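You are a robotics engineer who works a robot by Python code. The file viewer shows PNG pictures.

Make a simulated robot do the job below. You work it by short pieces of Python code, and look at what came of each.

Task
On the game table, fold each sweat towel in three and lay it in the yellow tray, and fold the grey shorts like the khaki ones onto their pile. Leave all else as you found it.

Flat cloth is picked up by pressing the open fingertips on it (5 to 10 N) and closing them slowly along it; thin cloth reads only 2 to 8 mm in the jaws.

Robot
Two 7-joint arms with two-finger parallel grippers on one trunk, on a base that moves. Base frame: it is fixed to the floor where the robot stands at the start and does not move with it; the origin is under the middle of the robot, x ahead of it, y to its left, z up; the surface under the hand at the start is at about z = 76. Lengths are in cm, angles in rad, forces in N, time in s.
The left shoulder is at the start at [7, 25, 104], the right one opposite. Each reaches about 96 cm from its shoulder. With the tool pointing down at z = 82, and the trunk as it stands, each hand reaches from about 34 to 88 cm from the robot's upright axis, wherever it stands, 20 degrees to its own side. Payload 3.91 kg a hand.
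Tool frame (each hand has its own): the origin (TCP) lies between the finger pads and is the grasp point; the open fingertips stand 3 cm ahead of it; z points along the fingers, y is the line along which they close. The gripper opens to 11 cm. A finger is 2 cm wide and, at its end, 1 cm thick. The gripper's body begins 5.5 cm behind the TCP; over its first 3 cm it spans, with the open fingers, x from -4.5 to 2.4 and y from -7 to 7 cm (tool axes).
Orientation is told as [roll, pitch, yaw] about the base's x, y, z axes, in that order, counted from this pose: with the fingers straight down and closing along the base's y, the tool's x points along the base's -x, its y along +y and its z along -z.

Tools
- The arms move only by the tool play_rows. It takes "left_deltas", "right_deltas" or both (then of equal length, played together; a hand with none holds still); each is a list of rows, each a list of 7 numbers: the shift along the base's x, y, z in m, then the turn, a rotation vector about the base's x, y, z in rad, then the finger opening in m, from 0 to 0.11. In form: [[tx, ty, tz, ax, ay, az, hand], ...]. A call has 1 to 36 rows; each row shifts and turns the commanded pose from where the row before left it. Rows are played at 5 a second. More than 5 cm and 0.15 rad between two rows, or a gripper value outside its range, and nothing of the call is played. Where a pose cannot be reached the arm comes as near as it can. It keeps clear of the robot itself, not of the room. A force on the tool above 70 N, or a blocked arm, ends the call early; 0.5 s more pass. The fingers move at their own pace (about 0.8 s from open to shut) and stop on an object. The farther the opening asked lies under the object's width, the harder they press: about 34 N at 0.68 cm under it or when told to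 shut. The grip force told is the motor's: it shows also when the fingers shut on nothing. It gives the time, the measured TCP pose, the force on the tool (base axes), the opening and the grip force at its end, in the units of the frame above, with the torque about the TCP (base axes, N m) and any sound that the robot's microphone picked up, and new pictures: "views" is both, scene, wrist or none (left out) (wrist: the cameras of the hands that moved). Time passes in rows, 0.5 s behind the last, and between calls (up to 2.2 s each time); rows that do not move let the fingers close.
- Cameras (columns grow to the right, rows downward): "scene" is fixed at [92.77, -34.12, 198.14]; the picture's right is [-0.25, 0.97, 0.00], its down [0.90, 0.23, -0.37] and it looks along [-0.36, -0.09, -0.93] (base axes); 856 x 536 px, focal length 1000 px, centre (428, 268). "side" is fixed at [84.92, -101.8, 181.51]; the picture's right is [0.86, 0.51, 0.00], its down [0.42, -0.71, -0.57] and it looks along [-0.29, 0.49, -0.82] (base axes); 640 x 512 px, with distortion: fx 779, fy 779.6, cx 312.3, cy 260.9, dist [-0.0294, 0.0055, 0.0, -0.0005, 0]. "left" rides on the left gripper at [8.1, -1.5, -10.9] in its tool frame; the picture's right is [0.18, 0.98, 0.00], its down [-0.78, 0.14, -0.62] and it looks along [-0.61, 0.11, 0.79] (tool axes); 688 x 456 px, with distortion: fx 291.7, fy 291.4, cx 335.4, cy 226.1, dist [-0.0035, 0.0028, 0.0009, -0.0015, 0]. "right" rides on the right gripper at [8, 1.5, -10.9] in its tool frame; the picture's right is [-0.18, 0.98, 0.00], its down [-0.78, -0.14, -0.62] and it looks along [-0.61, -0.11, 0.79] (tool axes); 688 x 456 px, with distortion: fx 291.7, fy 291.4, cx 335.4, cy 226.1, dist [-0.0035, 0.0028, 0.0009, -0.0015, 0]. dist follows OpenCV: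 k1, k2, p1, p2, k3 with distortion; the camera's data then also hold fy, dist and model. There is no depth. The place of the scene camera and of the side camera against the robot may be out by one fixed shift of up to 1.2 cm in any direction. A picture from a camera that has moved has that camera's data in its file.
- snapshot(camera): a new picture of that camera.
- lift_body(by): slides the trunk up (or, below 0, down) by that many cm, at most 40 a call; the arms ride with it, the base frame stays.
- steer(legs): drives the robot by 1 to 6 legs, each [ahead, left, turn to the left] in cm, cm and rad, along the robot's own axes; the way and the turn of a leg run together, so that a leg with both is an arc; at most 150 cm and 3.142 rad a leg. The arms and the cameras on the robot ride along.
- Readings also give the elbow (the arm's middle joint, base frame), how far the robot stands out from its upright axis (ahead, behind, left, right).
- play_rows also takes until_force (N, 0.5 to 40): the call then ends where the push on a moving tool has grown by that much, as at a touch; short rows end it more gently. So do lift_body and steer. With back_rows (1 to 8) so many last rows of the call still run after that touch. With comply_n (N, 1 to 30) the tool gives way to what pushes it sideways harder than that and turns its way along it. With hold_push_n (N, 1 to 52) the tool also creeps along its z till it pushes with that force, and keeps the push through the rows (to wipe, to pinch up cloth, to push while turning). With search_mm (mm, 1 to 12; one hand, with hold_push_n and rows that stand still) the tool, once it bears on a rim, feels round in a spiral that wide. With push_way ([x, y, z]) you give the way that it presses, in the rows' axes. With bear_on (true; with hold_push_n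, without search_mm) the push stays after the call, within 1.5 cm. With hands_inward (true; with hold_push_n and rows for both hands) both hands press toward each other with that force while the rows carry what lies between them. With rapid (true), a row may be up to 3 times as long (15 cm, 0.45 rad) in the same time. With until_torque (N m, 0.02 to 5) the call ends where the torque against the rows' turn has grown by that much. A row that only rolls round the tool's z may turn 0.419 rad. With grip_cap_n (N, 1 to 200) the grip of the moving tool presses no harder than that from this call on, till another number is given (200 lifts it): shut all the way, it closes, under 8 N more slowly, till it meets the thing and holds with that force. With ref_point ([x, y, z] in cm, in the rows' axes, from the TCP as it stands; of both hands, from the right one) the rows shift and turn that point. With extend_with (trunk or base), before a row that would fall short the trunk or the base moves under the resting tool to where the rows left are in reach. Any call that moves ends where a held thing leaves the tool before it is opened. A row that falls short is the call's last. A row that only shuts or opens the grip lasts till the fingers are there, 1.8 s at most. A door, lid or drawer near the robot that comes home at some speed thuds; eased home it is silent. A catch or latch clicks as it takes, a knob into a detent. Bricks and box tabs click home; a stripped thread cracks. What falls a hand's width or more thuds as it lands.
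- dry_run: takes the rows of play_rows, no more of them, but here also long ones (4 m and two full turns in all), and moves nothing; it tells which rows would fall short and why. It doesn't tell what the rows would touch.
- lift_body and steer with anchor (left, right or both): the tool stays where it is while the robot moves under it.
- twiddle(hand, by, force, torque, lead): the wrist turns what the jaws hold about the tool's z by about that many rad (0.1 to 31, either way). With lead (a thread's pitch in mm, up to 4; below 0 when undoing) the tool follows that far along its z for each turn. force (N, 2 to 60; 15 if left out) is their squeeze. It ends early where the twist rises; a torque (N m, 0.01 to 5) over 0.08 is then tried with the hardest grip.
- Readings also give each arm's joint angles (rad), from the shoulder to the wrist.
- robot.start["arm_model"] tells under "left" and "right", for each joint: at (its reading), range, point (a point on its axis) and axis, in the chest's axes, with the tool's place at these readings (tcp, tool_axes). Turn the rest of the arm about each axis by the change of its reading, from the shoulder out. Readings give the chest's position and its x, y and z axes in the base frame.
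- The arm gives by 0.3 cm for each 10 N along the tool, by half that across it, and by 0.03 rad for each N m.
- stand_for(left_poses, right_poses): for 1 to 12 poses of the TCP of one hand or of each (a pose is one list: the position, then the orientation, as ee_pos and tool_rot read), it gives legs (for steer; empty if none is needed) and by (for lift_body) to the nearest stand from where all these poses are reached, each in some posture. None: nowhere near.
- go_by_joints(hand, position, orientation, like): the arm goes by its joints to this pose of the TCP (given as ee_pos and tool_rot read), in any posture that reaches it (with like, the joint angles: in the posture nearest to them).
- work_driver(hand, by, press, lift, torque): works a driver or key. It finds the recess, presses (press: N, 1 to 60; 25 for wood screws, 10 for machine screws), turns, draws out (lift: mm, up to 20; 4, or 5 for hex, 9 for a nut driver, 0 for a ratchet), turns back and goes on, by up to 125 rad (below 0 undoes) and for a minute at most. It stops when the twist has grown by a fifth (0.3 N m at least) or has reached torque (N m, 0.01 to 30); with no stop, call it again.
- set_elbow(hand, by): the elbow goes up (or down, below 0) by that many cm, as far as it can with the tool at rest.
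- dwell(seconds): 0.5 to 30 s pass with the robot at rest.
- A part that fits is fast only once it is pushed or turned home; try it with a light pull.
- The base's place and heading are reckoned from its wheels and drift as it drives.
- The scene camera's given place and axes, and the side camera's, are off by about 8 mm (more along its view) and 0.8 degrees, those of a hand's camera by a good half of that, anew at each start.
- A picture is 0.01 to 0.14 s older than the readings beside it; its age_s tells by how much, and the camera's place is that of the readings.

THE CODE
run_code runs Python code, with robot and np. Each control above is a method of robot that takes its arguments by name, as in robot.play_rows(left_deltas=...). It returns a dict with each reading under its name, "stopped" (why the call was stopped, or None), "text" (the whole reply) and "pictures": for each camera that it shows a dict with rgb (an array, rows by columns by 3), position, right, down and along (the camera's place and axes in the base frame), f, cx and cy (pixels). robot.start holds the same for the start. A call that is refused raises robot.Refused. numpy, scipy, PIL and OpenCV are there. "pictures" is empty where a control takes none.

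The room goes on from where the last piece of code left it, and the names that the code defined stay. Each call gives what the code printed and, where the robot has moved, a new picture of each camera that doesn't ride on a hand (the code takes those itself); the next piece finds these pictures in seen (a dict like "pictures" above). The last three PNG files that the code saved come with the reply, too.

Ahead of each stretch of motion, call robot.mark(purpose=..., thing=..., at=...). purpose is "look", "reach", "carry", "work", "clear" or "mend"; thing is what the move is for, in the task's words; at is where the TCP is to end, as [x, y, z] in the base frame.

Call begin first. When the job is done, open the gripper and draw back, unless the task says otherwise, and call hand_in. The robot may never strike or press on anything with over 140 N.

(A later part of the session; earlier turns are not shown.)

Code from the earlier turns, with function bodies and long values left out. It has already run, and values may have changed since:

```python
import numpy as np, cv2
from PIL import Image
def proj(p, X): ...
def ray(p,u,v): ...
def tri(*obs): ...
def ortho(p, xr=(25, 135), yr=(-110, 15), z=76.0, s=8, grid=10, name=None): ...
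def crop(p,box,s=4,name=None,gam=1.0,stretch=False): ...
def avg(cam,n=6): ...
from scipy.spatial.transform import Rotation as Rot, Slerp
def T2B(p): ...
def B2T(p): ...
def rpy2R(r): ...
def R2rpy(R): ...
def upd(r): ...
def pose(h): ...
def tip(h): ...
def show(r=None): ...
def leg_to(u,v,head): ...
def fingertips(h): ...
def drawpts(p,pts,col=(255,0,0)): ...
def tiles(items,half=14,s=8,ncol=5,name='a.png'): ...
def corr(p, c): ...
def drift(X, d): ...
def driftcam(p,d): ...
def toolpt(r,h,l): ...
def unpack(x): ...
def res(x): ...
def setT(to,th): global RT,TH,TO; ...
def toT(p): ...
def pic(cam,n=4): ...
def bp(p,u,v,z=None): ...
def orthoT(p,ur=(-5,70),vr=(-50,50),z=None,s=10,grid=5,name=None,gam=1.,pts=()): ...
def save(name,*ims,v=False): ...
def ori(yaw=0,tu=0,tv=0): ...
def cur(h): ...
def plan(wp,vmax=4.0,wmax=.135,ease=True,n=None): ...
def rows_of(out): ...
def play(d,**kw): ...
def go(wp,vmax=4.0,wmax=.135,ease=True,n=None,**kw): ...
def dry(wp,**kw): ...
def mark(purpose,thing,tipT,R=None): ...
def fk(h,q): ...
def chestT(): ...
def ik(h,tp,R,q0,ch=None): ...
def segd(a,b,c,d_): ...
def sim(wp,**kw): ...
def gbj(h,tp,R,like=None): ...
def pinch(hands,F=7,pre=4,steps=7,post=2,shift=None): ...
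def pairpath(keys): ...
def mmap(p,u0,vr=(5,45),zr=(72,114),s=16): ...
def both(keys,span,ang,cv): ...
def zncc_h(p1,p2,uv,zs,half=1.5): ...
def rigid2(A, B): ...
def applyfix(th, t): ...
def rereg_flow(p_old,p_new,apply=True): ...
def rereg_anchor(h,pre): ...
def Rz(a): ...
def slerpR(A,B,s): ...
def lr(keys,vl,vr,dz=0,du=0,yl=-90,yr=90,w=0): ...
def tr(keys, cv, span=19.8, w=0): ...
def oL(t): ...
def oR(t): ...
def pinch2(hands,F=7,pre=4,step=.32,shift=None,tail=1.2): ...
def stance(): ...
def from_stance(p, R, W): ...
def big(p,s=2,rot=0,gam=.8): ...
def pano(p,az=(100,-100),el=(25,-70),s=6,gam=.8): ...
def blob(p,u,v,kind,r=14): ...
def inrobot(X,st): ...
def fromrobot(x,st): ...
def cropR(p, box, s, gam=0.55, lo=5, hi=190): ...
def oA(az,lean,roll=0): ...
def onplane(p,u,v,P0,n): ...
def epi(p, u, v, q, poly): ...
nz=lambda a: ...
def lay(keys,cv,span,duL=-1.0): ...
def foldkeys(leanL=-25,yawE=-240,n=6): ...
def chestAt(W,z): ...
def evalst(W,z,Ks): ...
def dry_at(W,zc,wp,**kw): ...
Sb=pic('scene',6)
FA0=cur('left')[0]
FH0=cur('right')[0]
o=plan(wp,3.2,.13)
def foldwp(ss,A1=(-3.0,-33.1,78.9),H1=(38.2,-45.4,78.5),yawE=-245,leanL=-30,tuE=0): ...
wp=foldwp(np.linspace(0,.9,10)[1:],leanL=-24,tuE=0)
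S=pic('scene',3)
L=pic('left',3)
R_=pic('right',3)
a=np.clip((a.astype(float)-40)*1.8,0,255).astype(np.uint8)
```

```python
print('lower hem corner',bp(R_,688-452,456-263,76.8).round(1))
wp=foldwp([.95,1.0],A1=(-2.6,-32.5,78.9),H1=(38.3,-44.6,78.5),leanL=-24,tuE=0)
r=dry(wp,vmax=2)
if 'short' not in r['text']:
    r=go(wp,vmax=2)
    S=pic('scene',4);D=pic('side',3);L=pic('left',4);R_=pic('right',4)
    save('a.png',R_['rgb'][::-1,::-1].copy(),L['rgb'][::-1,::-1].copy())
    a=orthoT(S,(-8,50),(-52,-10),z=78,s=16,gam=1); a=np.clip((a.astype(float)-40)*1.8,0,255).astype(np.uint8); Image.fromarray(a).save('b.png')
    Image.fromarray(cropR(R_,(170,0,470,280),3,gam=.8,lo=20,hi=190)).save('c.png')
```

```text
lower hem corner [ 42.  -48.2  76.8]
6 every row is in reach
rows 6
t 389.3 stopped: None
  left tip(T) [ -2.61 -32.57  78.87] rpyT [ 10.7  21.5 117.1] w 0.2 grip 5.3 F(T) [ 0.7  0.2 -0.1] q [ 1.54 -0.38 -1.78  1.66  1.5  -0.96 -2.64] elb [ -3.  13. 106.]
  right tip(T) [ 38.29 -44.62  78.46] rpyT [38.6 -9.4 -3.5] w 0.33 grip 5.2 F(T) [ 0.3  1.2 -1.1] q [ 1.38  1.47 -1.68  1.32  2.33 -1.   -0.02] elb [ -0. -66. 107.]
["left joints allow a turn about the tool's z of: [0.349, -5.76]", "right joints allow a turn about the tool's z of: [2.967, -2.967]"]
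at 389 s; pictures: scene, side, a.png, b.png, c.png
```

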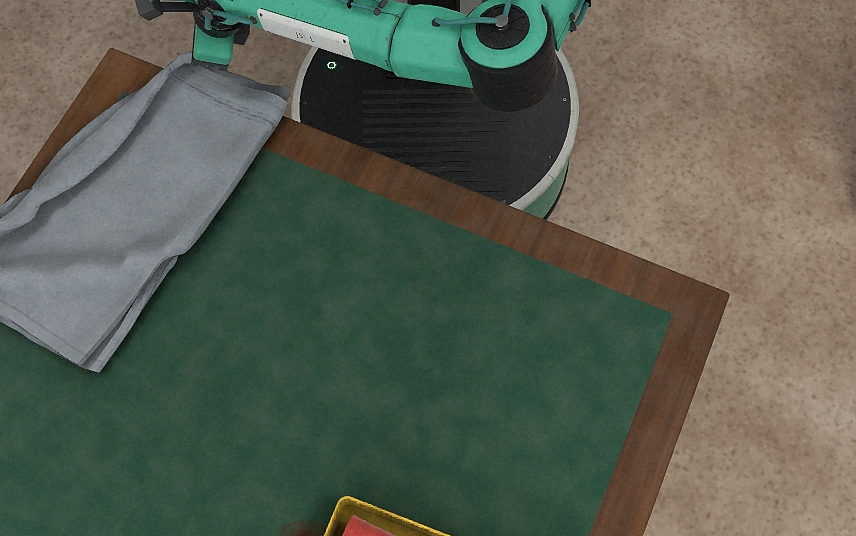

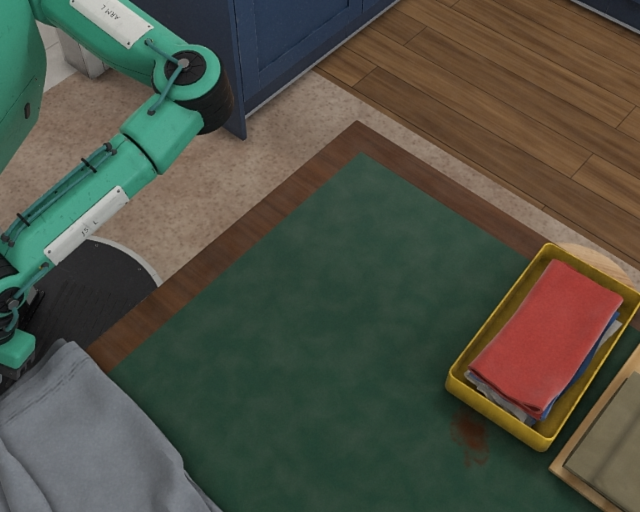

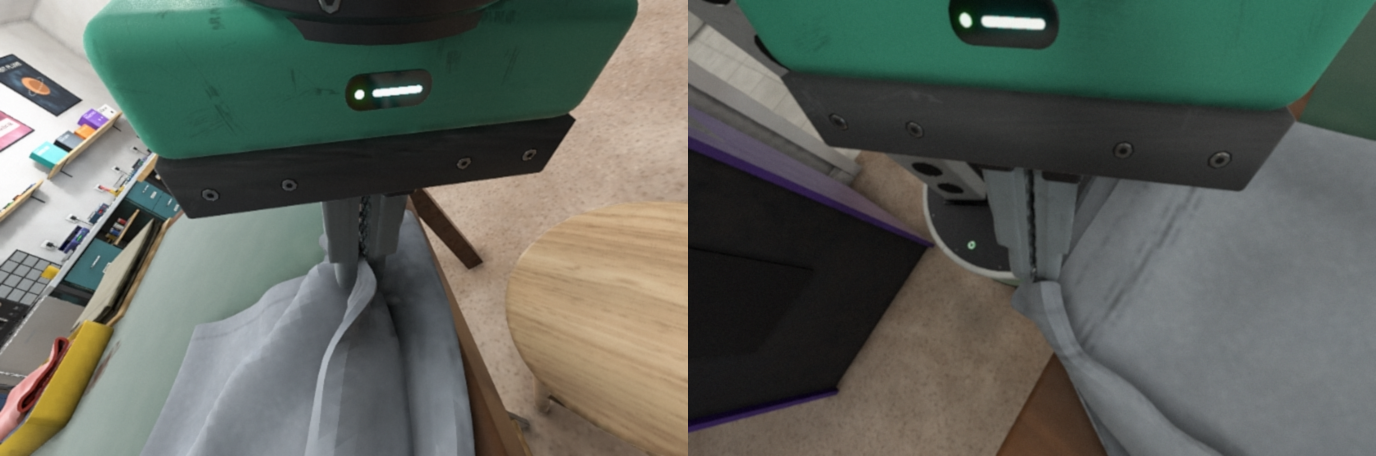

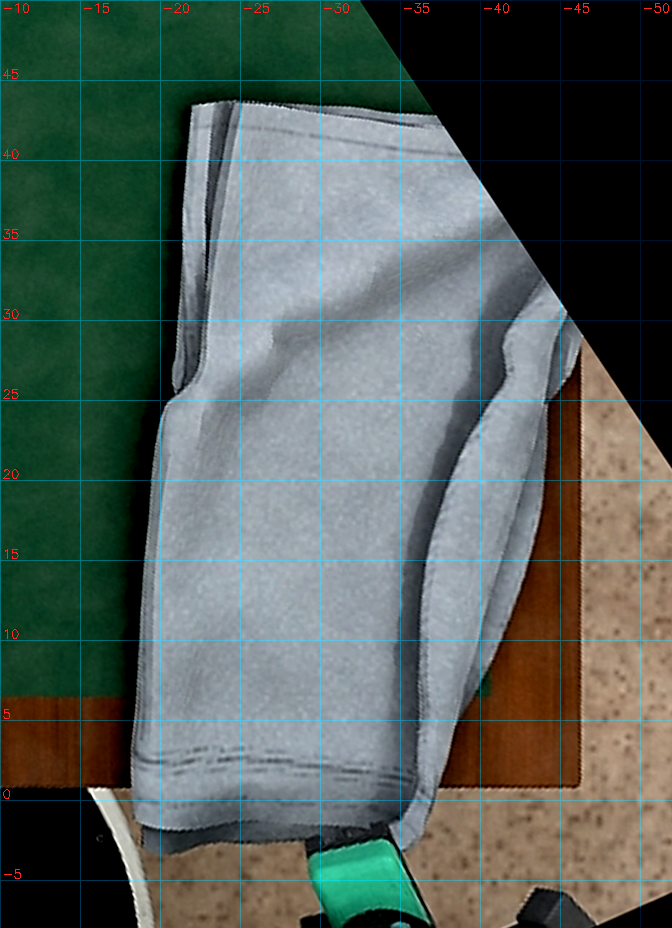

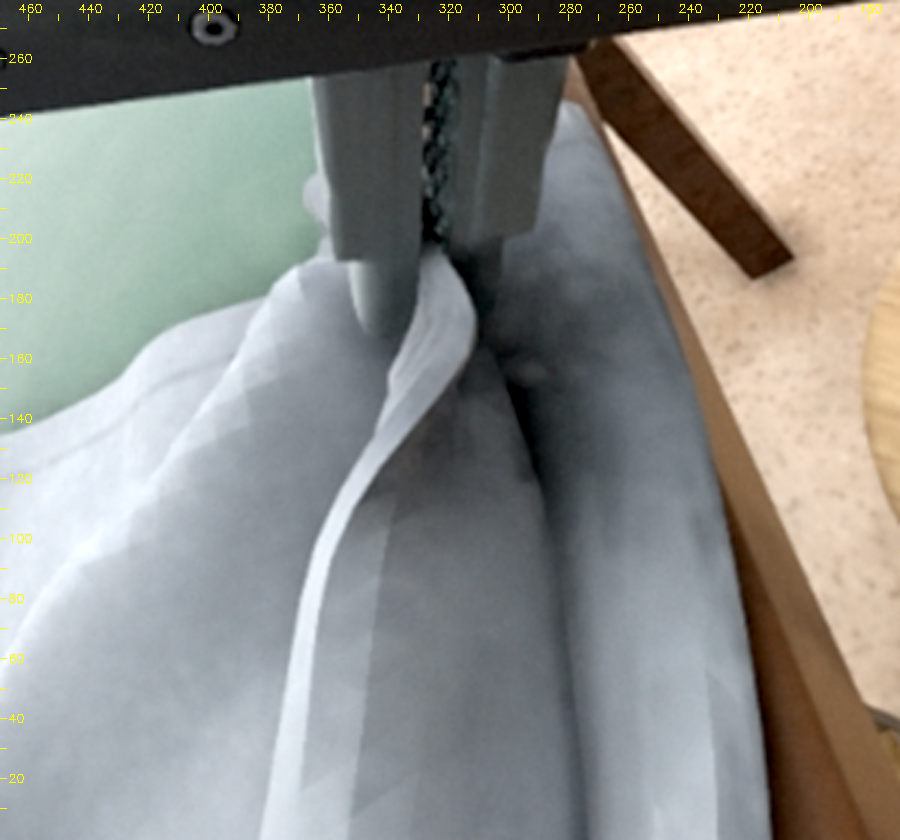

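```python
print('arcade corners',bp(L,445,211,0).round(0),bp(L,538,64,0).round(0),'stool',bp(R_,688-507,456-290,45).round(0))
RL=cur('left')[1]
wp={'right':[([38.3,-45.0,78.5],ori(0,10,48),0),([38.3,-45.4,78.9],ori(0,10,50),1.6),([38.3,-46.4,79.7],ori(0,10,50),2.6)],
    'left':[([-2.3,-32.8,78.9],RL,0),([-2.5,-32.9,79.1],RL,1.4),([-3.0,-32.8,79.8],RL,2.2)]}
wp2={'right':[([38,-49,82],ori(0,10,48),3),([34,-50,88],ori(12,12,34),3.5),([24,-47,94],ori(40,14,18),4)],
     'left':[([-3.6,-32,82.5],RL,2.4),([-3,-28,87],ori(-215,4,-22),3),([0,-21,92],ori(-170,10,-16),4)]}
r=dry({h:wp[h]+wp2[h] for h in wp})
if 'short' not in r['text']:
    mark('clear','grey shorts',[24,-47,94],ori(40,14,18))
    r=go(wp,n=6,ease=False)
    r=go(wp2,vmax=3)
    S=pic('scene',4);D=pic('side',3);L=pic('left',4);R_=pic('right',4)
    save('a.png',R_['rgb'][::-1,::-1].copy(),L['rgb'][::-1,::-1].copy())
    a=orthoT(S,(-8,50),(-52,-10),z=78,s=16,gam=1); a=np.clip((a.astype(float)-40)*1.8,0,255).astype(np.uint8)
    save('b.png',a,orthoT(R_,(-8,50),(-52,-10),z=78,s=16))
```

```text
arcade corners [-67. -45.   0.] [ -64. -104.   -0.] stool [ 51. -49.  45.]
14 every row is in reach
rows 6
t 391.0 stopped: None
  left tip(T) [ -2.89 -32.79  79.78] rpyT [ 10.5  21.4 117.2] w 2.24 grip 0.0 F(T) [ 0.7  0.4 -0.1] q [ 1.55 -0.39 -1.76  1.67  1.5  -0.97 -2.63] elb [ -3.  13. 107.]
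  right tip(T) [ 38.32 -46.38  79.7 ] rpyT [50.3 -8.7 -3.7] w 2.54 grip 0.2 F(T) [ 0.9  1.7 -2.7] q [ 1.29  1.46 -1.64  1.18  2.64 -1.11 -0.27] elb [ -0. -66. 106.]
["left joints allow a turn about the tool's z of: [0.349, -5.76]", "right joints allow a turn about the tool's z of: [3.316, -2.618]"]
rows 13
t 394.0 stopped: None
  left tip(T) [-3.000e-02 -2.094e+01  9.194e+01] rpyT [  17.6    7.4 -169.1] w 3.86 grip 0.0 F(T) [ 0.6  0.3 -0.3] q [ 1.81 -0.14 -1.59  1.9   1.57 -1.18 -1.32] elb [ -5.  22. 117.]
  right tip(T) [ 23.94 -47.06  94.01] rpyT [  5.1 -22.6  38.9] w 3.96 grip 0.0 F(T) [-0.2  1.2 -0.6] q [ 1.53  1.83 -1.36  1.96  1.78 -1.34 -0.14] elb [-14. -72. 109.]
["left joints allow a turn about the tool's z of: [1.571, -4.363]", "right joints allow a turn about the tool's z of: [3.142, -2.793]"]
at 394 s; pictures: scene, side, a.png, b.png
```

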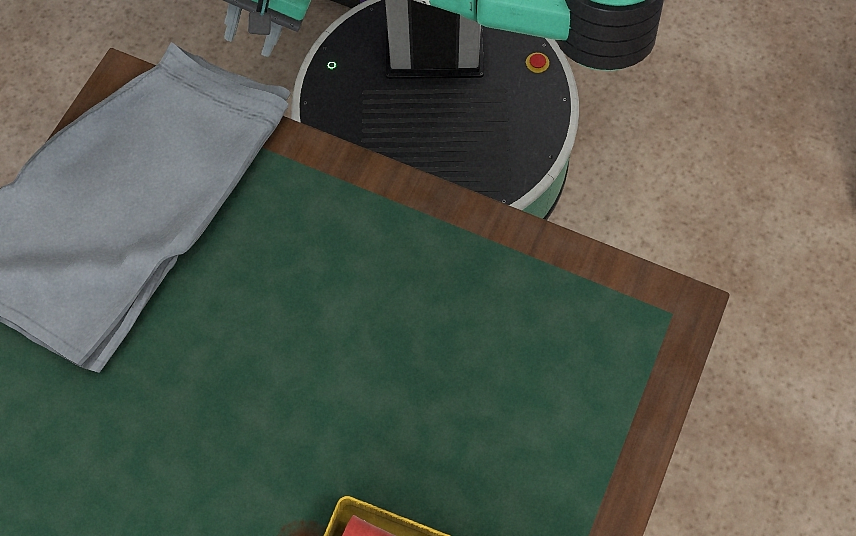

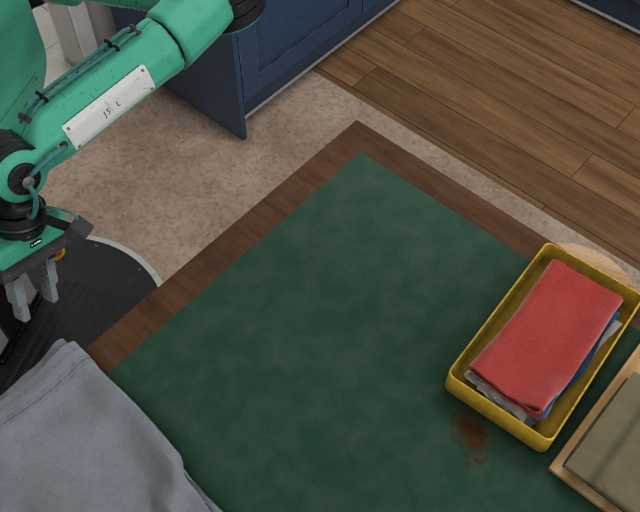

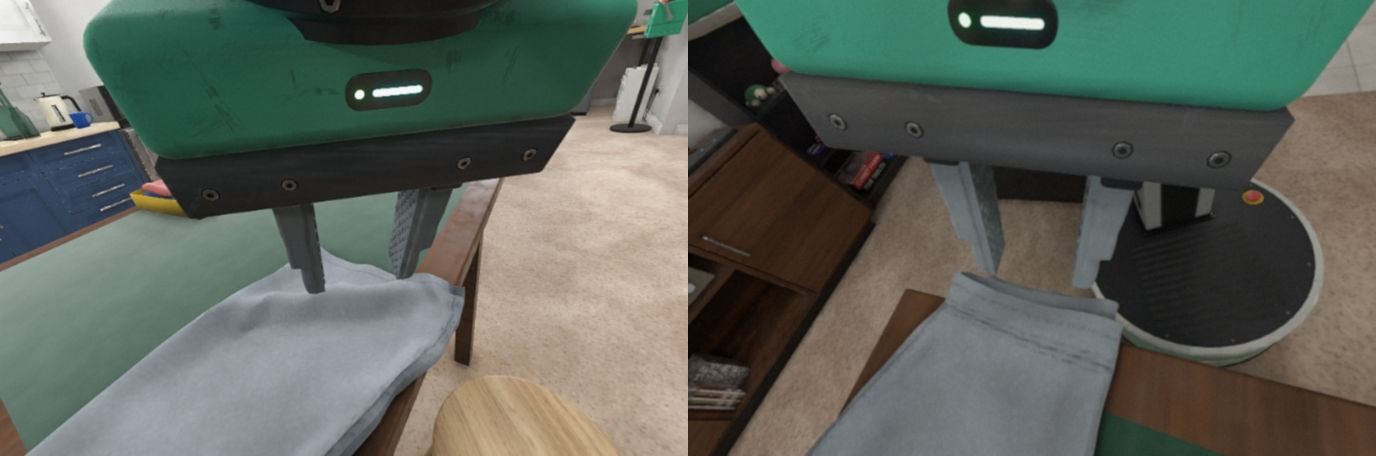

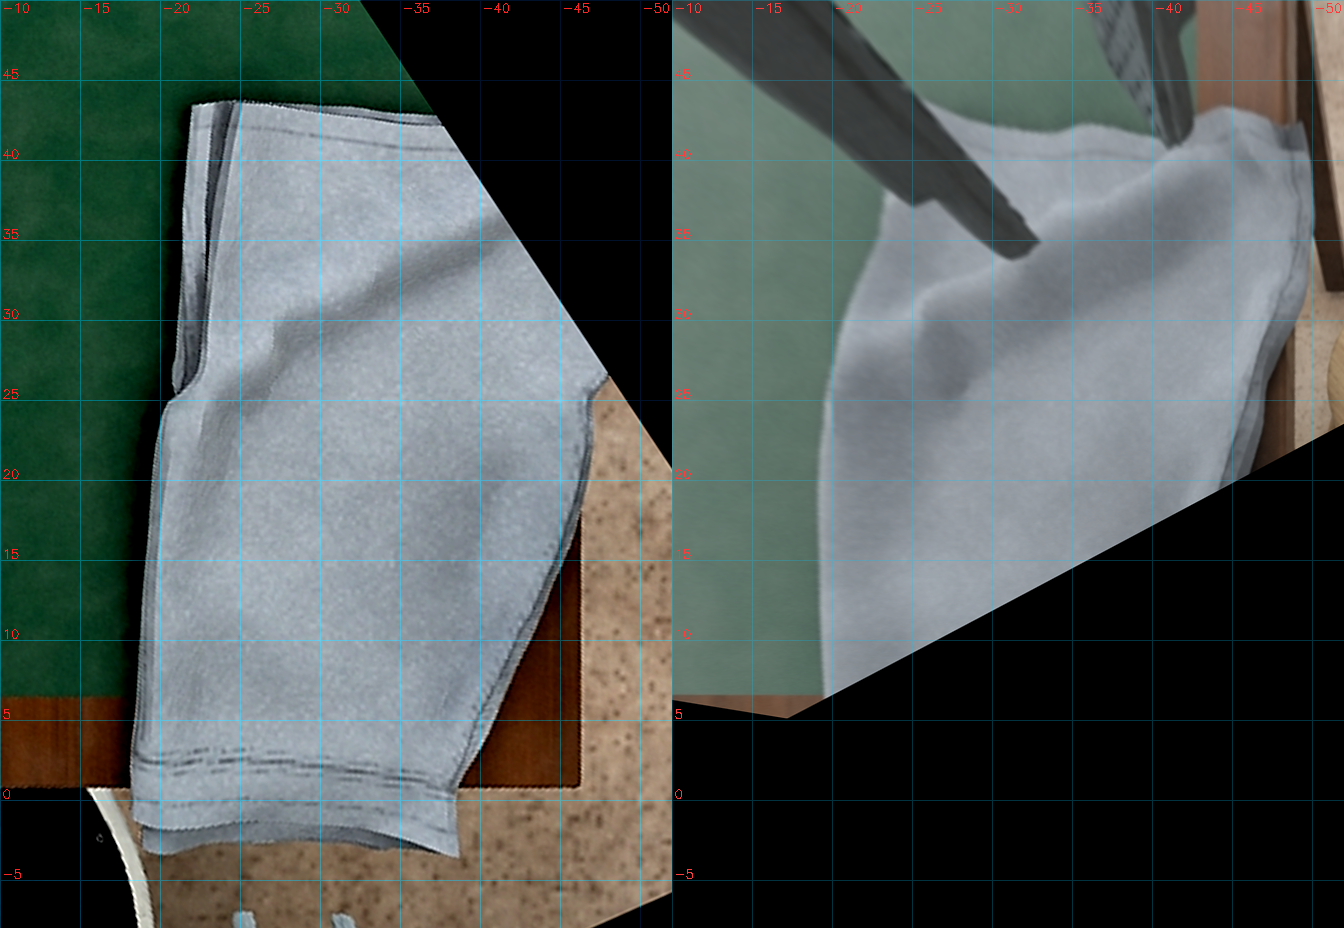

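```python
Sfold=pic('scene',8); Lf=pic('left',8); Df=pic('side',6)
def gL(t,sp=8,az=-2): return Rz(az)@ori(-90,t)@Rot.from_euler('y',np.radians(SGL*sp)).as_matrix()
def gR(t,sp=8,az=-2): return Rz(az)@ori(90,t)@Rot.from_euler('y',np.radians(SGL*sp)).as_matrix()
SGL=-1
print(gL(72)[:,2].round(2),gR(72)[:,2].round(2))
for W in((-48,-14,0),(-50,-14,-6),(-52,-12,-8)):
    wp={'left':[([-8,-20.5,87],gL(66),4),([-5,-20.5,77.5],gL(72),4),([1.5,-20.5,78.5],gL(72),4),([5,-20.5,95],gL(45),0)],
        'right':[([-8,-33,87],gR(66),4),([-5,-33,77.5],gR(72),4),([1.5,-33,78.5],gR(72),4),([5,-33,95],gR(45),0)]}
    print(W,end=' '); r=dry_at(W,108,wp)
    ch=chestAt(W,108)
    for h,q0 in(('left',[1.3,.3,-2.1,2,.4,-1,.3]),('right',[1.3,.8,-2.1,2.2,.2,-1,.3])):
        q,e,pts=ik(h,np.array(wp[h][1][0]),wp[h][1][1],np.array(q0),ch); print('  ',h,q.round(1),round(e,1),pts[3].round(0),pts[5].round(0))
print('top corner',tri((Sfold,171,43),(Lf,688-271,456-272)),'fold top',tri((Sfold,288,101),(Df,74,342)))
save('a.png',crop(Sfold,(150,25,310,135),6,stretch=True)); Image.fromarray(cropR(Lf,(240,90,450,200),5,gam=.8,hi=140)).save('b.png')
```

```text
[ 0.94 -0.17 -0.31] [ 0.95  0.11 -0.31]
(-48, -14, 0) 26 right hand would fall short: row 5, 6, 7, 8, 9, 10, 11, 12, 13, 14, 15, 16 (row 5: joint 4 at its end (1 is at the shoulder); short by 2.1 cm and 0.052 rad; the last pose is in reach with the trunk moved by -10.0 cm; with extend_with the robot looks for a place from which the rows are in reach)
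   left [ 1.3  0.  -2.1  2.2 -0.1 -2.   0.5] 0.0 [-3. 11. 95.] [-26. -17.  84.]
   right [ 1.1  0.9 -2.2  2.5 -0.6 -1.6  0.4] 0.0 [-19. -70.  96.] [-26. -35.  84.]
(-50, -14, -6) 26 right hand would fall short: row 5, 6, 7, 8, 9, 10, 11, 12, 13, 14, 15, 16, 17 (row 5: joint 4 at its end (1 is at the shoulder); short by 1.7 cm and 0.052 rad; the last pose is in reach with the trunk moved by -5.0 cm; with extend_with the robot looks for a place from which the rows are in reach)
   left [ 1.2  0.2 -2.1  2.2 -0.2 -2.   0.5] 0.0 [-3. 11. 94.] [-26. -17.  84.]
   right [ 1.2  0.8 -2.1  2.4 -0.5 -1.5  0.3] 0.0 [-23. -70.  97.] [-26. -35.  84.]
(-52, -12, -8) 27 right hand would fall short: row 6, 7, 8, 9, 10, 11, 12, 13, 14, 15, 16, 17 (row 6: joint 4 at its end (1 is at the shoulder); short by 3.1 cm and 0.087 rad; the last pose is in reach with the trunk moved by -5.0 cm; with extend_with the robot looks for a place from which the rows are in reach)
   left [ 1.3  0.1 -2.1  2.1 -0.1 -2.   0.5] 0.0 [-4. 10. 96.] [-26. -17.  84.]
   right [ 1.2  0.9 -2.1  2.4 -0.5 -1.4  0.3] 0.0 [-27. -70.  98.] [-26. -35.  84.]
top corner (array([ -3.05131631, -38.21488881,  77.46466157]), [np.float64(0.6700322393886945), np.float64(0.6700322393887052)]) fold top (array([ -1.57326794, -18.52875054,  77.78303313]), [np.float64(0.1219187227358324), np.float64(0.12191872273583425)])
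at 394 s; pictures: scene, side, a.png, b.png
```

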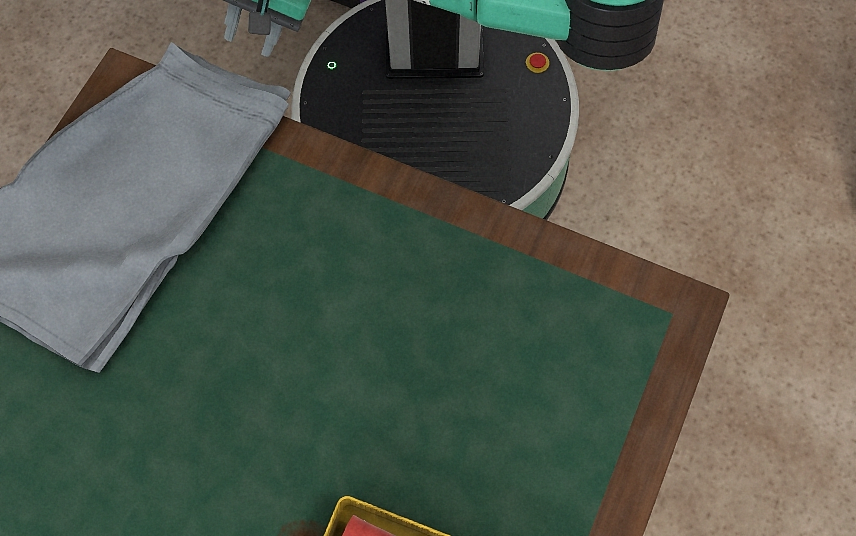

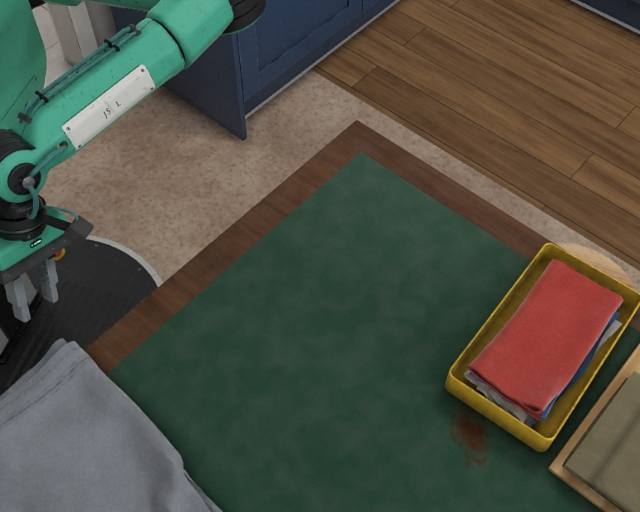

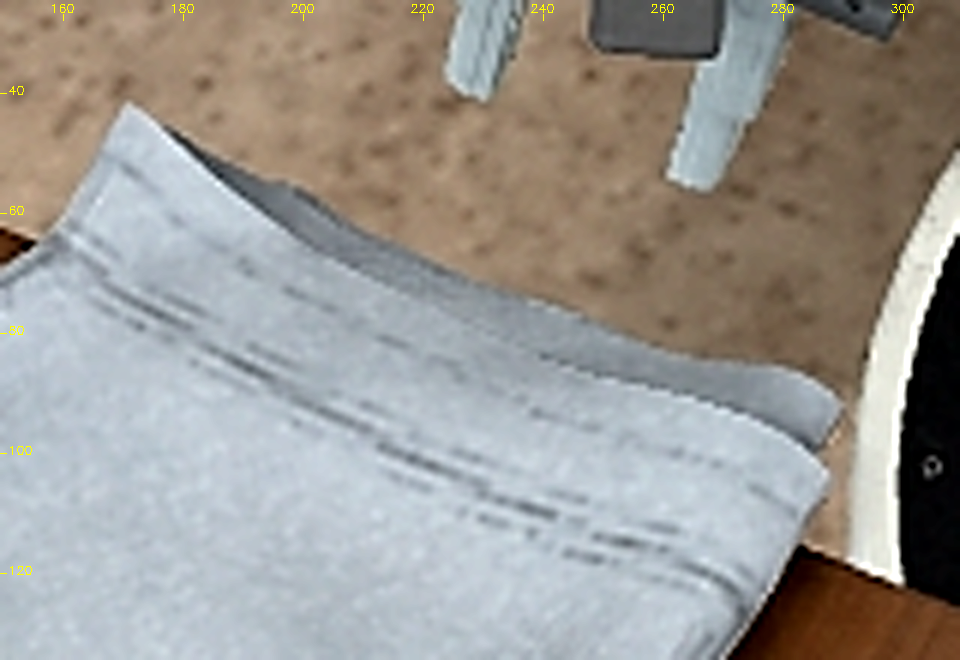

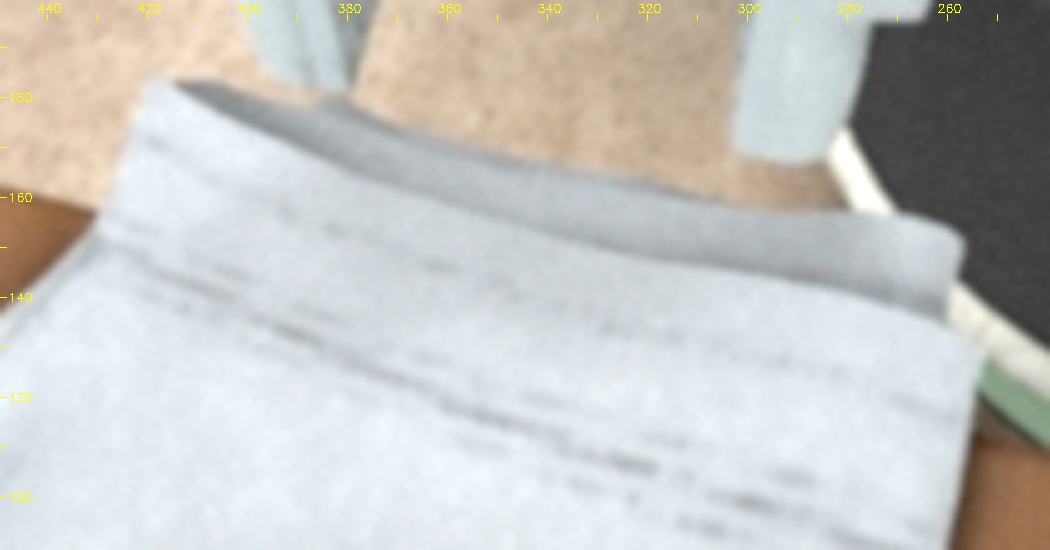

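```python
def graspwp(t,sp):
    return {'left':[([-8,-19.5,86],gL(t-6,sp),4),([-5,-19.5,76.5],gL(t,sp),4),([1.5,-19.5,78.5],gL(t,sp),4),([6,-19.5,88],gL(t-15,sp),0)],
        'right':[([-8,-36,86],gR(t-6,sp),4),([-5,-37,76.5],gR(t,sp),4),([1.5,-33,78.5],gR(t,sp),4),([6,-33,88],gR(t-15,sp),0)]}
import io,contextlib
for W in((-48,-14,0),(-51,-15,-3),(-54,-13,-6)):
    for zc in(116,122,128):
        for t in(60,68):
            with contextlib.redirect_stdout(io.StringIO()): r=dry_at(W,zc,graspwp(t,7))
            ch=chestAt(W,zc); wp=graspwp(t,7); s=''
            for h,q0 in(('left',[1.3,.3,-2.1,2,.4,-1,.3]),('right',[1.3,.8,-2.1,2.2,.2,-1,.3])):
                q,e,pts=ik(h,np.array(wp[h][1][0]),wp[h][1][1],np.array(q0),ch); s+=f' {h[0]} q4 {q[3]:.2f} q6 {q[5]:.2f} elb {pts[3].round(0)}'
            print(W,zc,t,r['text'][:70],s)
```

```text
(-48, -14, 0) 116 60 right hand would fall short: row 5, 6, 7, 8, 9, 10, 11, 12, 13, 14, 15  l q4 2.06 q6 -1.78 elb [-5. 13. 99.] r q4 2.35 q6 -1.36 elb [-22. -72. 105.]
(-48, -14, 0) 116 68 right hand would fall short: row 5, 6, 7, 8, 9, 10, 11, 12, 13, 14, 15  l q4 2.01 q6 -1.86 elb [-6. 12. 98.] r q4 2.30 q6 -1.45 elb [-21. -71. 103.]
(-48, -14, 0) 122 60 right hand would fall short: row 5, 6, 7, 8, 9, 10, 11, 12, 13, 14, 15  l q4 1.92 q6 -1.70 elb [ -7.  13. 102.] r q4 2.19 q6 -1.35 elb [-20. -70. 108.]
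(-48, -14, 0) 122 68 right hand would fall short: row 5, 6, 7, 8, 9, 10, 11, 12, 13, 14, 15  l q4 1.87 q6 -1.78 elb [ -7.  12. 101.] r q4 2.14 q6 -1.45 elb [-20. -69. 106.]
(-48, -14, 0) 128 60 right hand would fall short: row 5, 6, 7, 8, 9, 10, 11, 12, 13, 14, 15  l q4 1.77 q6 -1.62 elb [ -9.  13. 105.] r q4 2.03 q6 -1.33 elb [-20. -68. 111.]
(-48, -14, 0) 128 68 right hand would fall short: row 5, 6, 7, 8, 9, 10, 11, 12, 13, 14, 15  l q4 1.71 q6 -1.70 elb [ -9.  12. 104.] r q4 1.96 q6 -1.45 elb [-19. -66. 109.]
(-51, -15, -3) 116 60 right hand would fall short: row 6, 7, 8, 9, 10, 11, 12, 13, 14, 15, 1  l q4 2.06 q6 -1.73 elb [ -6.  14. 101.] r q4 2.28 q6 -1.30 elb [-24. -72. 105.]
(-51, -15, -3) 116 68 right hand would fall short: row 5, 6, 7, 8, 9, 10, 11, 12, 13, 14, 15  l q4 2.02 q6 -1.81 elb [-7. 13. 99.] r q4 2.23 q6 -1.38 elb [-24. -71. 103.]
(-51, -15, -3) 122 60 right hand would fall short: row 6, 7, 8, 9, 10, 11, 12, 13, 14, 15 (r  l q4 1.93 q6 -1.66 elb [ -8.  13. 103.] r q4 2.13 q6 -1.28 elb [-23. -70. 108.]
(-51, -15, -3) 122 68 right hand would fall short: row 5, 6, 7, 8, 9, 10, 11, 12, 13, 14, 15  l q4 1.88 q6 -1.75 elb [ -8.  12. 102.] r q4 2.08 q6 -1.37 elb [-23. -69. 106.]
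(-51, -15, -3) 128 60 right hand would fall short: row 6, 7, 8, 9, 10, 11, 12, 13, 14 (row 6  l q4 1.77 q6 -1.58 elb [-10.  13. 106.] r q4 1.97 q6 -1.25 elb [-23. -68. 110.]
(-51, -15, -3) 128 68 right hand would fall short: row 5, 6, 7, 8, 9, 10, 11, 12, 13, 14, 15  l q4 1.71 q6 -1.67 elb [-10.  11. 105.] r q4 1.91 q6 -1.37 elb [-23. -67. 109.]
(-54, -13, -6) 116 60 right hand would fall short: row 6, 7, 8, 9, 10, 11, 12, 13, 14, 15 (r  l q4 2.01 q6 -1.69 elb [ -7.  14. 102.] r q4 2.20 q6 -1.16 elb [-29. -71. 106.]
(-54, -13, -6) 116 68 right hand would fall short: row 6, 7, 8, 9, 10, 11, 12, 13, 14, 15, 1  l q4 1.97 q6 -1.77 elb [ -8.  13. 100.] r q4 2.16 q6 -1.24 elb [-29. -70. 104.]
(-54, -13, -6) 122 60 right hand would fall short: row 6, 7, 8, 9, 10, 11, 12, 13 (row 6: jo  l q4 1.87 q6 -1.62 elb [ -9.  13. 104.] r q4 2.05 q6 -1.14 elb [-28. -69. 108.]
(-54, -13, -6) 122 68 right hand would fall short: row 6, 7, 8, 9, 10, 11, 12, 13, 14, 15 (r  l q4 1.83 q6 -1.71 elb [-10.  12. 103.] r q4 2.01 q6 -1.24 elb [-28. -68. 107.]
(-54, -13, -6) 128 60 right hand would fall short: row 6, 7, 8, 9, 10, 11 (row 6: joint 4 at  l q4 1.72 q6 -1.55 elb [-11.  13. 107.] r q4 1.89 q6 -1.12 elb [-28. -67. 111.]
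(-54, -13, -6) 128 68 right hand would fall short: row 6, 7, 8, 9, 10, 11, 12, 13 (row 6: jo  l q4 1.66 q6 -1.64 elb [-11.  11. 106.] r q4 1.84 q6 -1.24 elb [-27. -66. 110.]
at 394 s; pictures: scene, side
```

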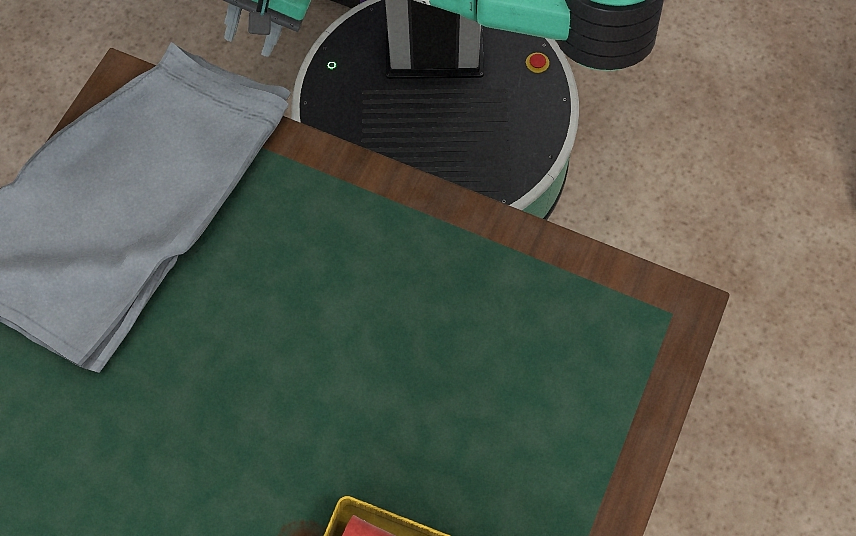

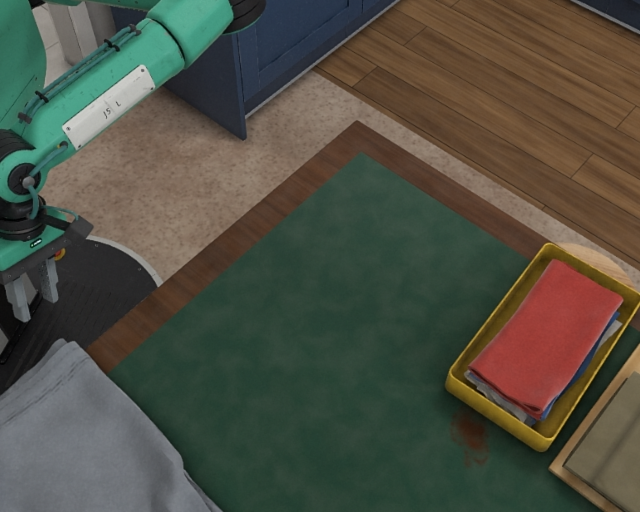

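```python
mark('reach','grey shorts',[-1,-27,78],gR(64))
preR=cur('right'); preL=cur('left')
r=upd(robot.steer(legs=[leg_to(-50,-13,np.radians(-2))],anchor='both')); show(); print(stance())
if not r['stopped']:
    rereg_anchor('left',preL); print('right check',(cur('right')[0]-preR[0]).round(2))
    r=upd(robot.lift_body(by=16,anchor='both')); show()
wp={'left':[([-1,-18,89],slerpR(cur('left')[1],gL(64,7),.45),4),([-5,-17.5,83],slerpR(cur('left')[1],gL(64,7),.85),4),([-7,-18.5,78],gL(64,7),4.5)],
    'right':[([12,-44,90],slerpR(cur('right')[1],gR(64,7),.45),4),([-3,-40,84],slerpR(cur('right')[1],gR(64,7),.85),3.2),([-7,-38,77.5],gR(64,7),3)]}
sim(wp); r=dry(wp)
```

```text
t 398.2 stopped: None
  left tip(T) [-9.000e-02 -2.052e+01  9.201e+01] rpyT [  17.6    7.  -168.4] w 3.86 grip 0.1 F(T) [ 0.7  0.1 -0.2] q [ 1.8   0.34 -1.67  1.96  1.55 -1.21 -1.28] elb [ -4.  23. 116.]
  right tip(T) [ 24.18 -46.42  93.94] rpyT [  5.3 -22.4  39.4] w 3.96 grip 0.0 F(T) [ 0.4  0.5 -0.8] q [ 1.57  0.82 -1.38  1.29  1.7  -1.39 -0.27] elb [-15. -67. 108.]
(np.float64(-49.763596428748734), np.float64(-12.776188989475134), np.float64(-1.8771641237177044))
fix deg -0.69 at hand [ 0.06 -0.42 -0.07]
right check [-0.02 -0.07 -0.07]
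t 401.3 stopped: None
  left tip(T) [-6.000e-02 -2.093e+01  9.199e+01] rpyT [  17.5    7.1 -169.2] w 3.86 grip 0.0 F(T) [ 0.6  0.  -0.2] q [ 1.58  0.3  -1.87  1.93  1.23 -1.04 -1.2 ] elb [ -3.  21. 123.]
  right tip(T) [ 23.9  -47.09  93.93] rpyT [  5.2 -22.3  38.7] w 3.96 grip 0.1 F(T) [ 0.3  0.8 -0.9] q [ 1.35  0.82 -1.45  1.27  1.64 -1.14 -0.33] elb [-16. -67. 118.]
2  l e0.0 q[ 1.5  0.4 -1.9  2.   1.  -1.1 -1. ] elb[ -3.  23. 121.] r e0.0 q[ 1.3  0.9 -1.5  1.5  1.5 -1.  -0.3] elb[-19. -69. 118.] gap 33.9
5  l e0.0 q[ 1.3  0.4 -1.8  2.1  0.5 -1.2 -0.5] elb[ -5.  26. 113.] r e0.0 q[ 1.2  1.  -1.5  1.9  0.9 -0.9 -0. ] elb[-25. -72. 116.] gap 29.8
8  l e0.0 q[ 1.   0.4 -1.8  2.2  0.  -1.4 -0.2] elb[ -8.  25. 105.] r e0.0 q[ 0.9  1.1 -1.5  2.2  0.2 -1.   0.2] elb[-30. -74. 113.] gap 25.1
11  l e0.0 q[ 0.8  0.3 -1.9  2.  -0.4 -1.6  0.1] elb[-13.  22.  97.] r e0.0 q[ 0.7  1.1 -1.7  2.2 -0.6 -1.1  0.3] elb[-33. -73. 108.] gap 21.4
13  l e0.0 q[ 0.7  0.3 -1.9  1.9 -0.5 -1.7  0.3] elb[-15.  19.  94.] r e0.0 q[ 0.6  1.  -1.7  2.1 -0.8 -1.1  0.4] elb[-33. -72. 105.] gap 19.5
13 every row is in reach
at 401 s; pictures: scene, side
```

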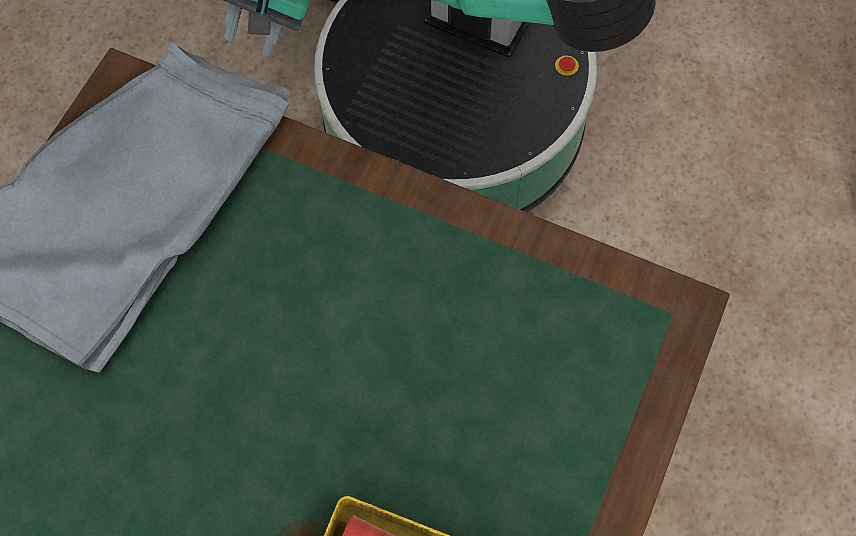

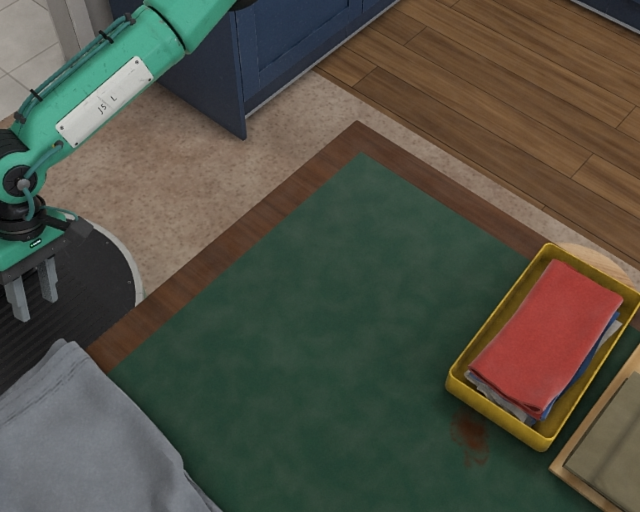

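```python
Ln=pic('left',2); p0,R0_,_=cur('left')
def recam(pc,p0,R0_,p1,R1_):
    q=dict(pc); M=R1_@R0_.T; q['position']=p1+M@(pc['position']-p0)
    for k in('right','down','along'): q[k]=M@pc[k]
    return q
k=foldwp([.9],leanL=-24,tuE=0)['left'][0]; Lq=recam(Ln,p0,R0_,k[0],k[1])
def px(x,y): return 688-(x-688)-1,456-y-1
c0=bp(Lq,*px(977,230),0); print('foot',c0.round(0),bp(Lq,*px(875,337),0).round(0))
for q in((900,182),(783,107),(745,88),(722,74),(690,42),(688,100),(690,332)):
    print(q,onplane(Lq,*px(*q),c0,np.array([0,1,0])).round(0))
Image.fromarray(pano(Ln,(-90,-250),(10,-70),6)).save('a.png')
```

```text
foot [-66. -45.  -0.] [ -64. -103.   -0.]
(900, 182) [-59. -45.  47.]
(783, 107) [-56. -45.  75.]
(745, 88) [-53. -45.  81.]
(722, 74) [-52. -45.  83.]
(690, 42) [-57. -45.  86.]
(688, 100) [-37. -45.  87.]
(690, 332) [ -9. -45.  89.]
at 401 s; pictures: a.png
```

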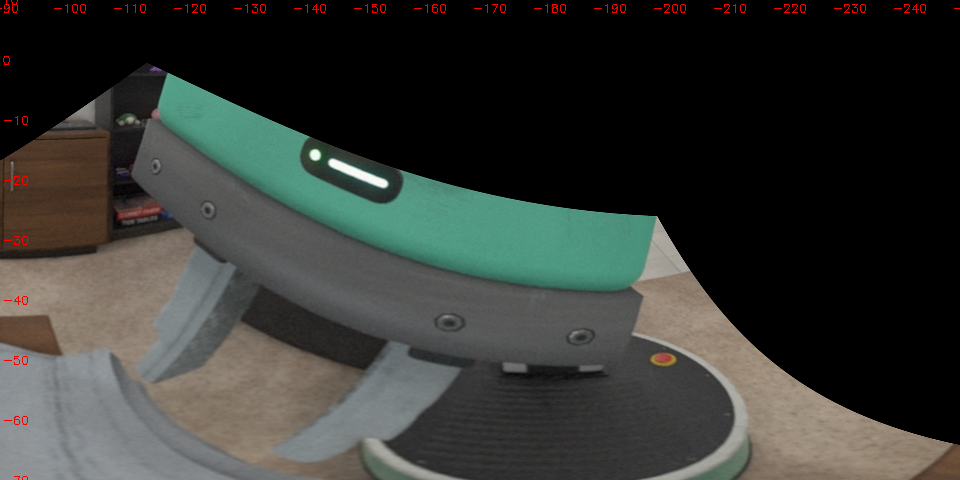

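```python
wp={'left':[([-1,-18,89],slerpR(cur('left')[1],gL(62,7),.5),4),([-4.5,-17.5,83],slerpR(cur('left')[1],gL(62,7),.92),4.3)],
    'right':[([12,-44,90],slerpR(cur('right')[1],gR(62,7),.5),4),([-3,-40,83],slerpR(cur('right')[1],gR(62,7),.92),3.2)]}
r=go(wp,vmax=3.5)
eb=B2T(r['right_elbow']); print('elbow',eb.round(0))
if eb[0]>-33:
    wp={'left':[([-6,-18,80],gL(62,7),4.5),([-6.3,-18.5,77.8],gL(62,7),4.5)],'right':[([-5.8,-38.8,80],gR(62,7),3),([-6.3,-38.3,77.8],gR(62,7),3)]}
    r=go(wp,vmax=2)
S=pic('scene',4);D=pic('side',3);L=pic('left',8);R_=pic('right',8)
save('a.png',cropR(R_,(150,0,520,280),2,gam=.8,hi=190),cropR(L,(150,0,520,280),2,gam=.8,hi=160))
```

```text
rows 12
t 404.8 stopped: None
  left tip(T) [ -4.5  -17.48  83.07] rpyT [  59.3   -0.5 -103.3] w 4.16 grip 0.2 F(T) [ 0.6  0.3 -0.9] q [ 0.9   0.32 -1.89  2.07 -0.27 -1.63  0.17] elb [-11.  22. 100.]
  right tip(T) [ -3.06 -40.12  83.05] rpyT [-58.1  -7.   91.1] w 3.37 grip 0.1 F(T) [ 0.9  1.5 -1.7] q [ 0.76  1.13 -1.71  2.26 -0.45 -1.07  0.32] elb [-32. -74. 110.]
["left joints allow a turn about the tool's z of: [4.014, -4.189]", "right joints allow a turn about the tool's z of: [4.887, -3.665]"]
elbow [-32. -74. 110.]
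rows 5
t 406.3 stopped: None
  left tip(T) [ -6.29 -18.49  77.77] rpyT [ 62.4  -3.3 -98. ] w 4.46 grip 0.0 F(T) [ 0.4  0.2 -0.7] q [ 0.78  0.26 -1.94  1.91 -0.42 -1.66  0.3 ] elb [-14.  19.  96.]
  right tip(T) [ -6.27 -38.21  77.8 ] rpyT [-62.2  -3.3  94.5] w 3.04 grip 0.1 F(T) [ 1.1  1.5 -1.7] q [ 0.64  1.04 -1.78  2.16 -0.71 -1.14  0.38] elb [-32. -72. 106.]
["left joints allow a turn about the tool's z of: [4.014, -3.665]", "right joints allow a turn about the tool's z of: [5.061, -3.665]"]
at 406 s; pictures: scene, side, a.png
```

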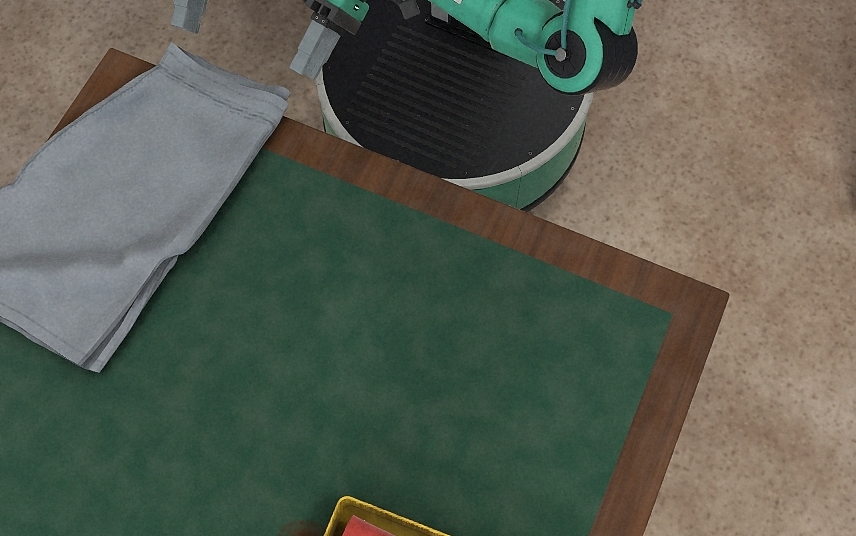

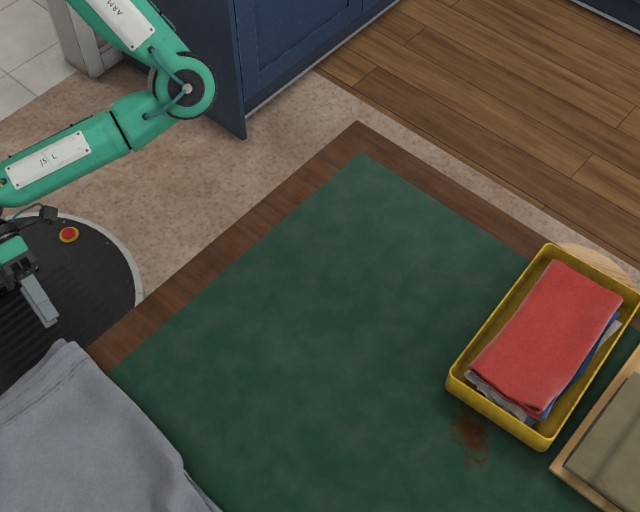

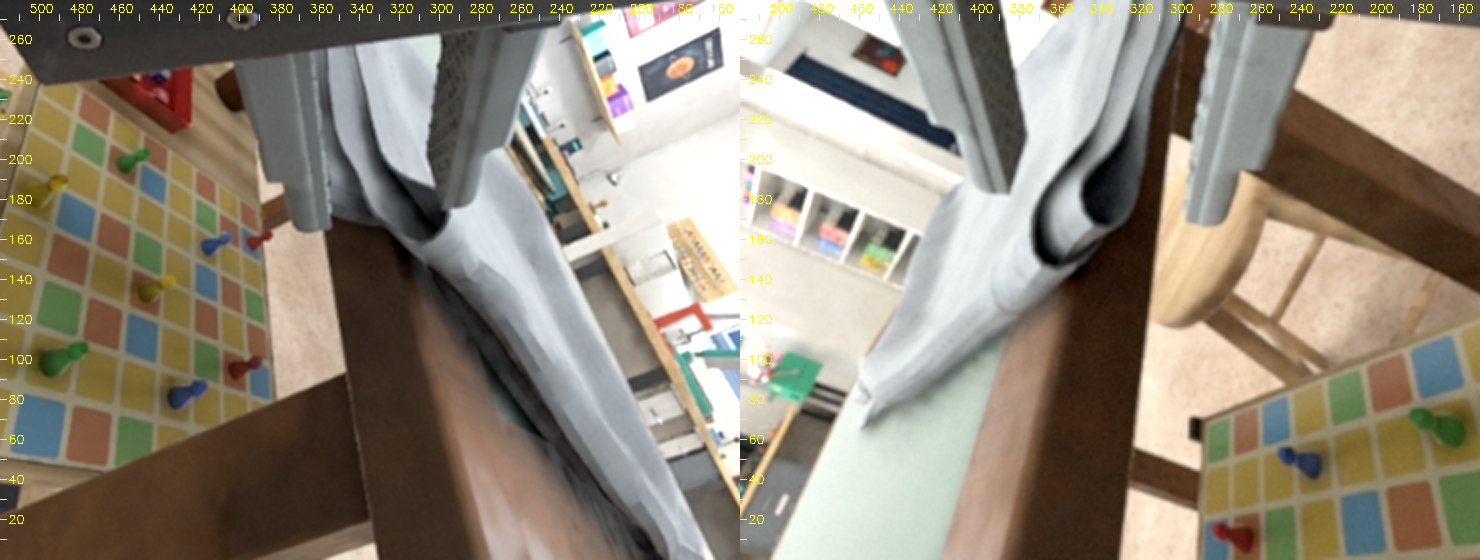

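```python
S=pic('scene',8);R_=pic('right',16);L=pic('left',12)
save('a.png',cropR(R_,(270,120,390,270),6,gam=.6,hi=170),cropR(L,(280,120,400,270),6,gam=.7,hi=150))
print('A',tri((S,171,43),(R_,305,158)))
for q in((352,170),(345,172),(355,175)): print(q,onplane(R_,*q,np.array([-3.5,0,0]),np.array([1,0,0])).round(1),bp(R_,*q,76.6).round(1))
print('inner loop',tri((S,289.5,92),(L,345,175)),'outer loop',tri((S,287.5,103),(L,366,150)))
for h in('left','right'): print(h,[B2T(x).round(1) for x in fingertips(h)])
```

```text
A (array([ -3.33557431, -38.60058355,  77.9998899 ]), [np.float64(0.11045815841206846), np.float64(0.11045815841207311)])
(352, 170) [ -3.5 -36.5  75.1] [ -6.7 -38.7  76.6]
(345, 172) [ -3.5 -36.6  75.6] [ -5.7 -38.1  76.6]
(355, 175) [ -3.5 -36.   74.9] [ -6.9 -38.5  76.6]
inner loop (array([ -3.48577312, -19.30871096,  76.86735202]), [np.float64(0.14380428260019296), np.float64(0.14380428260019484)]) outer loop (array([ -1.50145214, -18.43401348,  77.21670696]), [np.float64(0.28830946928699447), np.float64(0.2883094692869974)])
left [array([ -5. , -18.5,  80.2]), array([ -7.6, -18.5,  75.4])]
right [array([ -7.2, -38.2,  76. ]), array([ -5.3, -38.2,  79.6])]
at 406 s; pictures: a.png
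```

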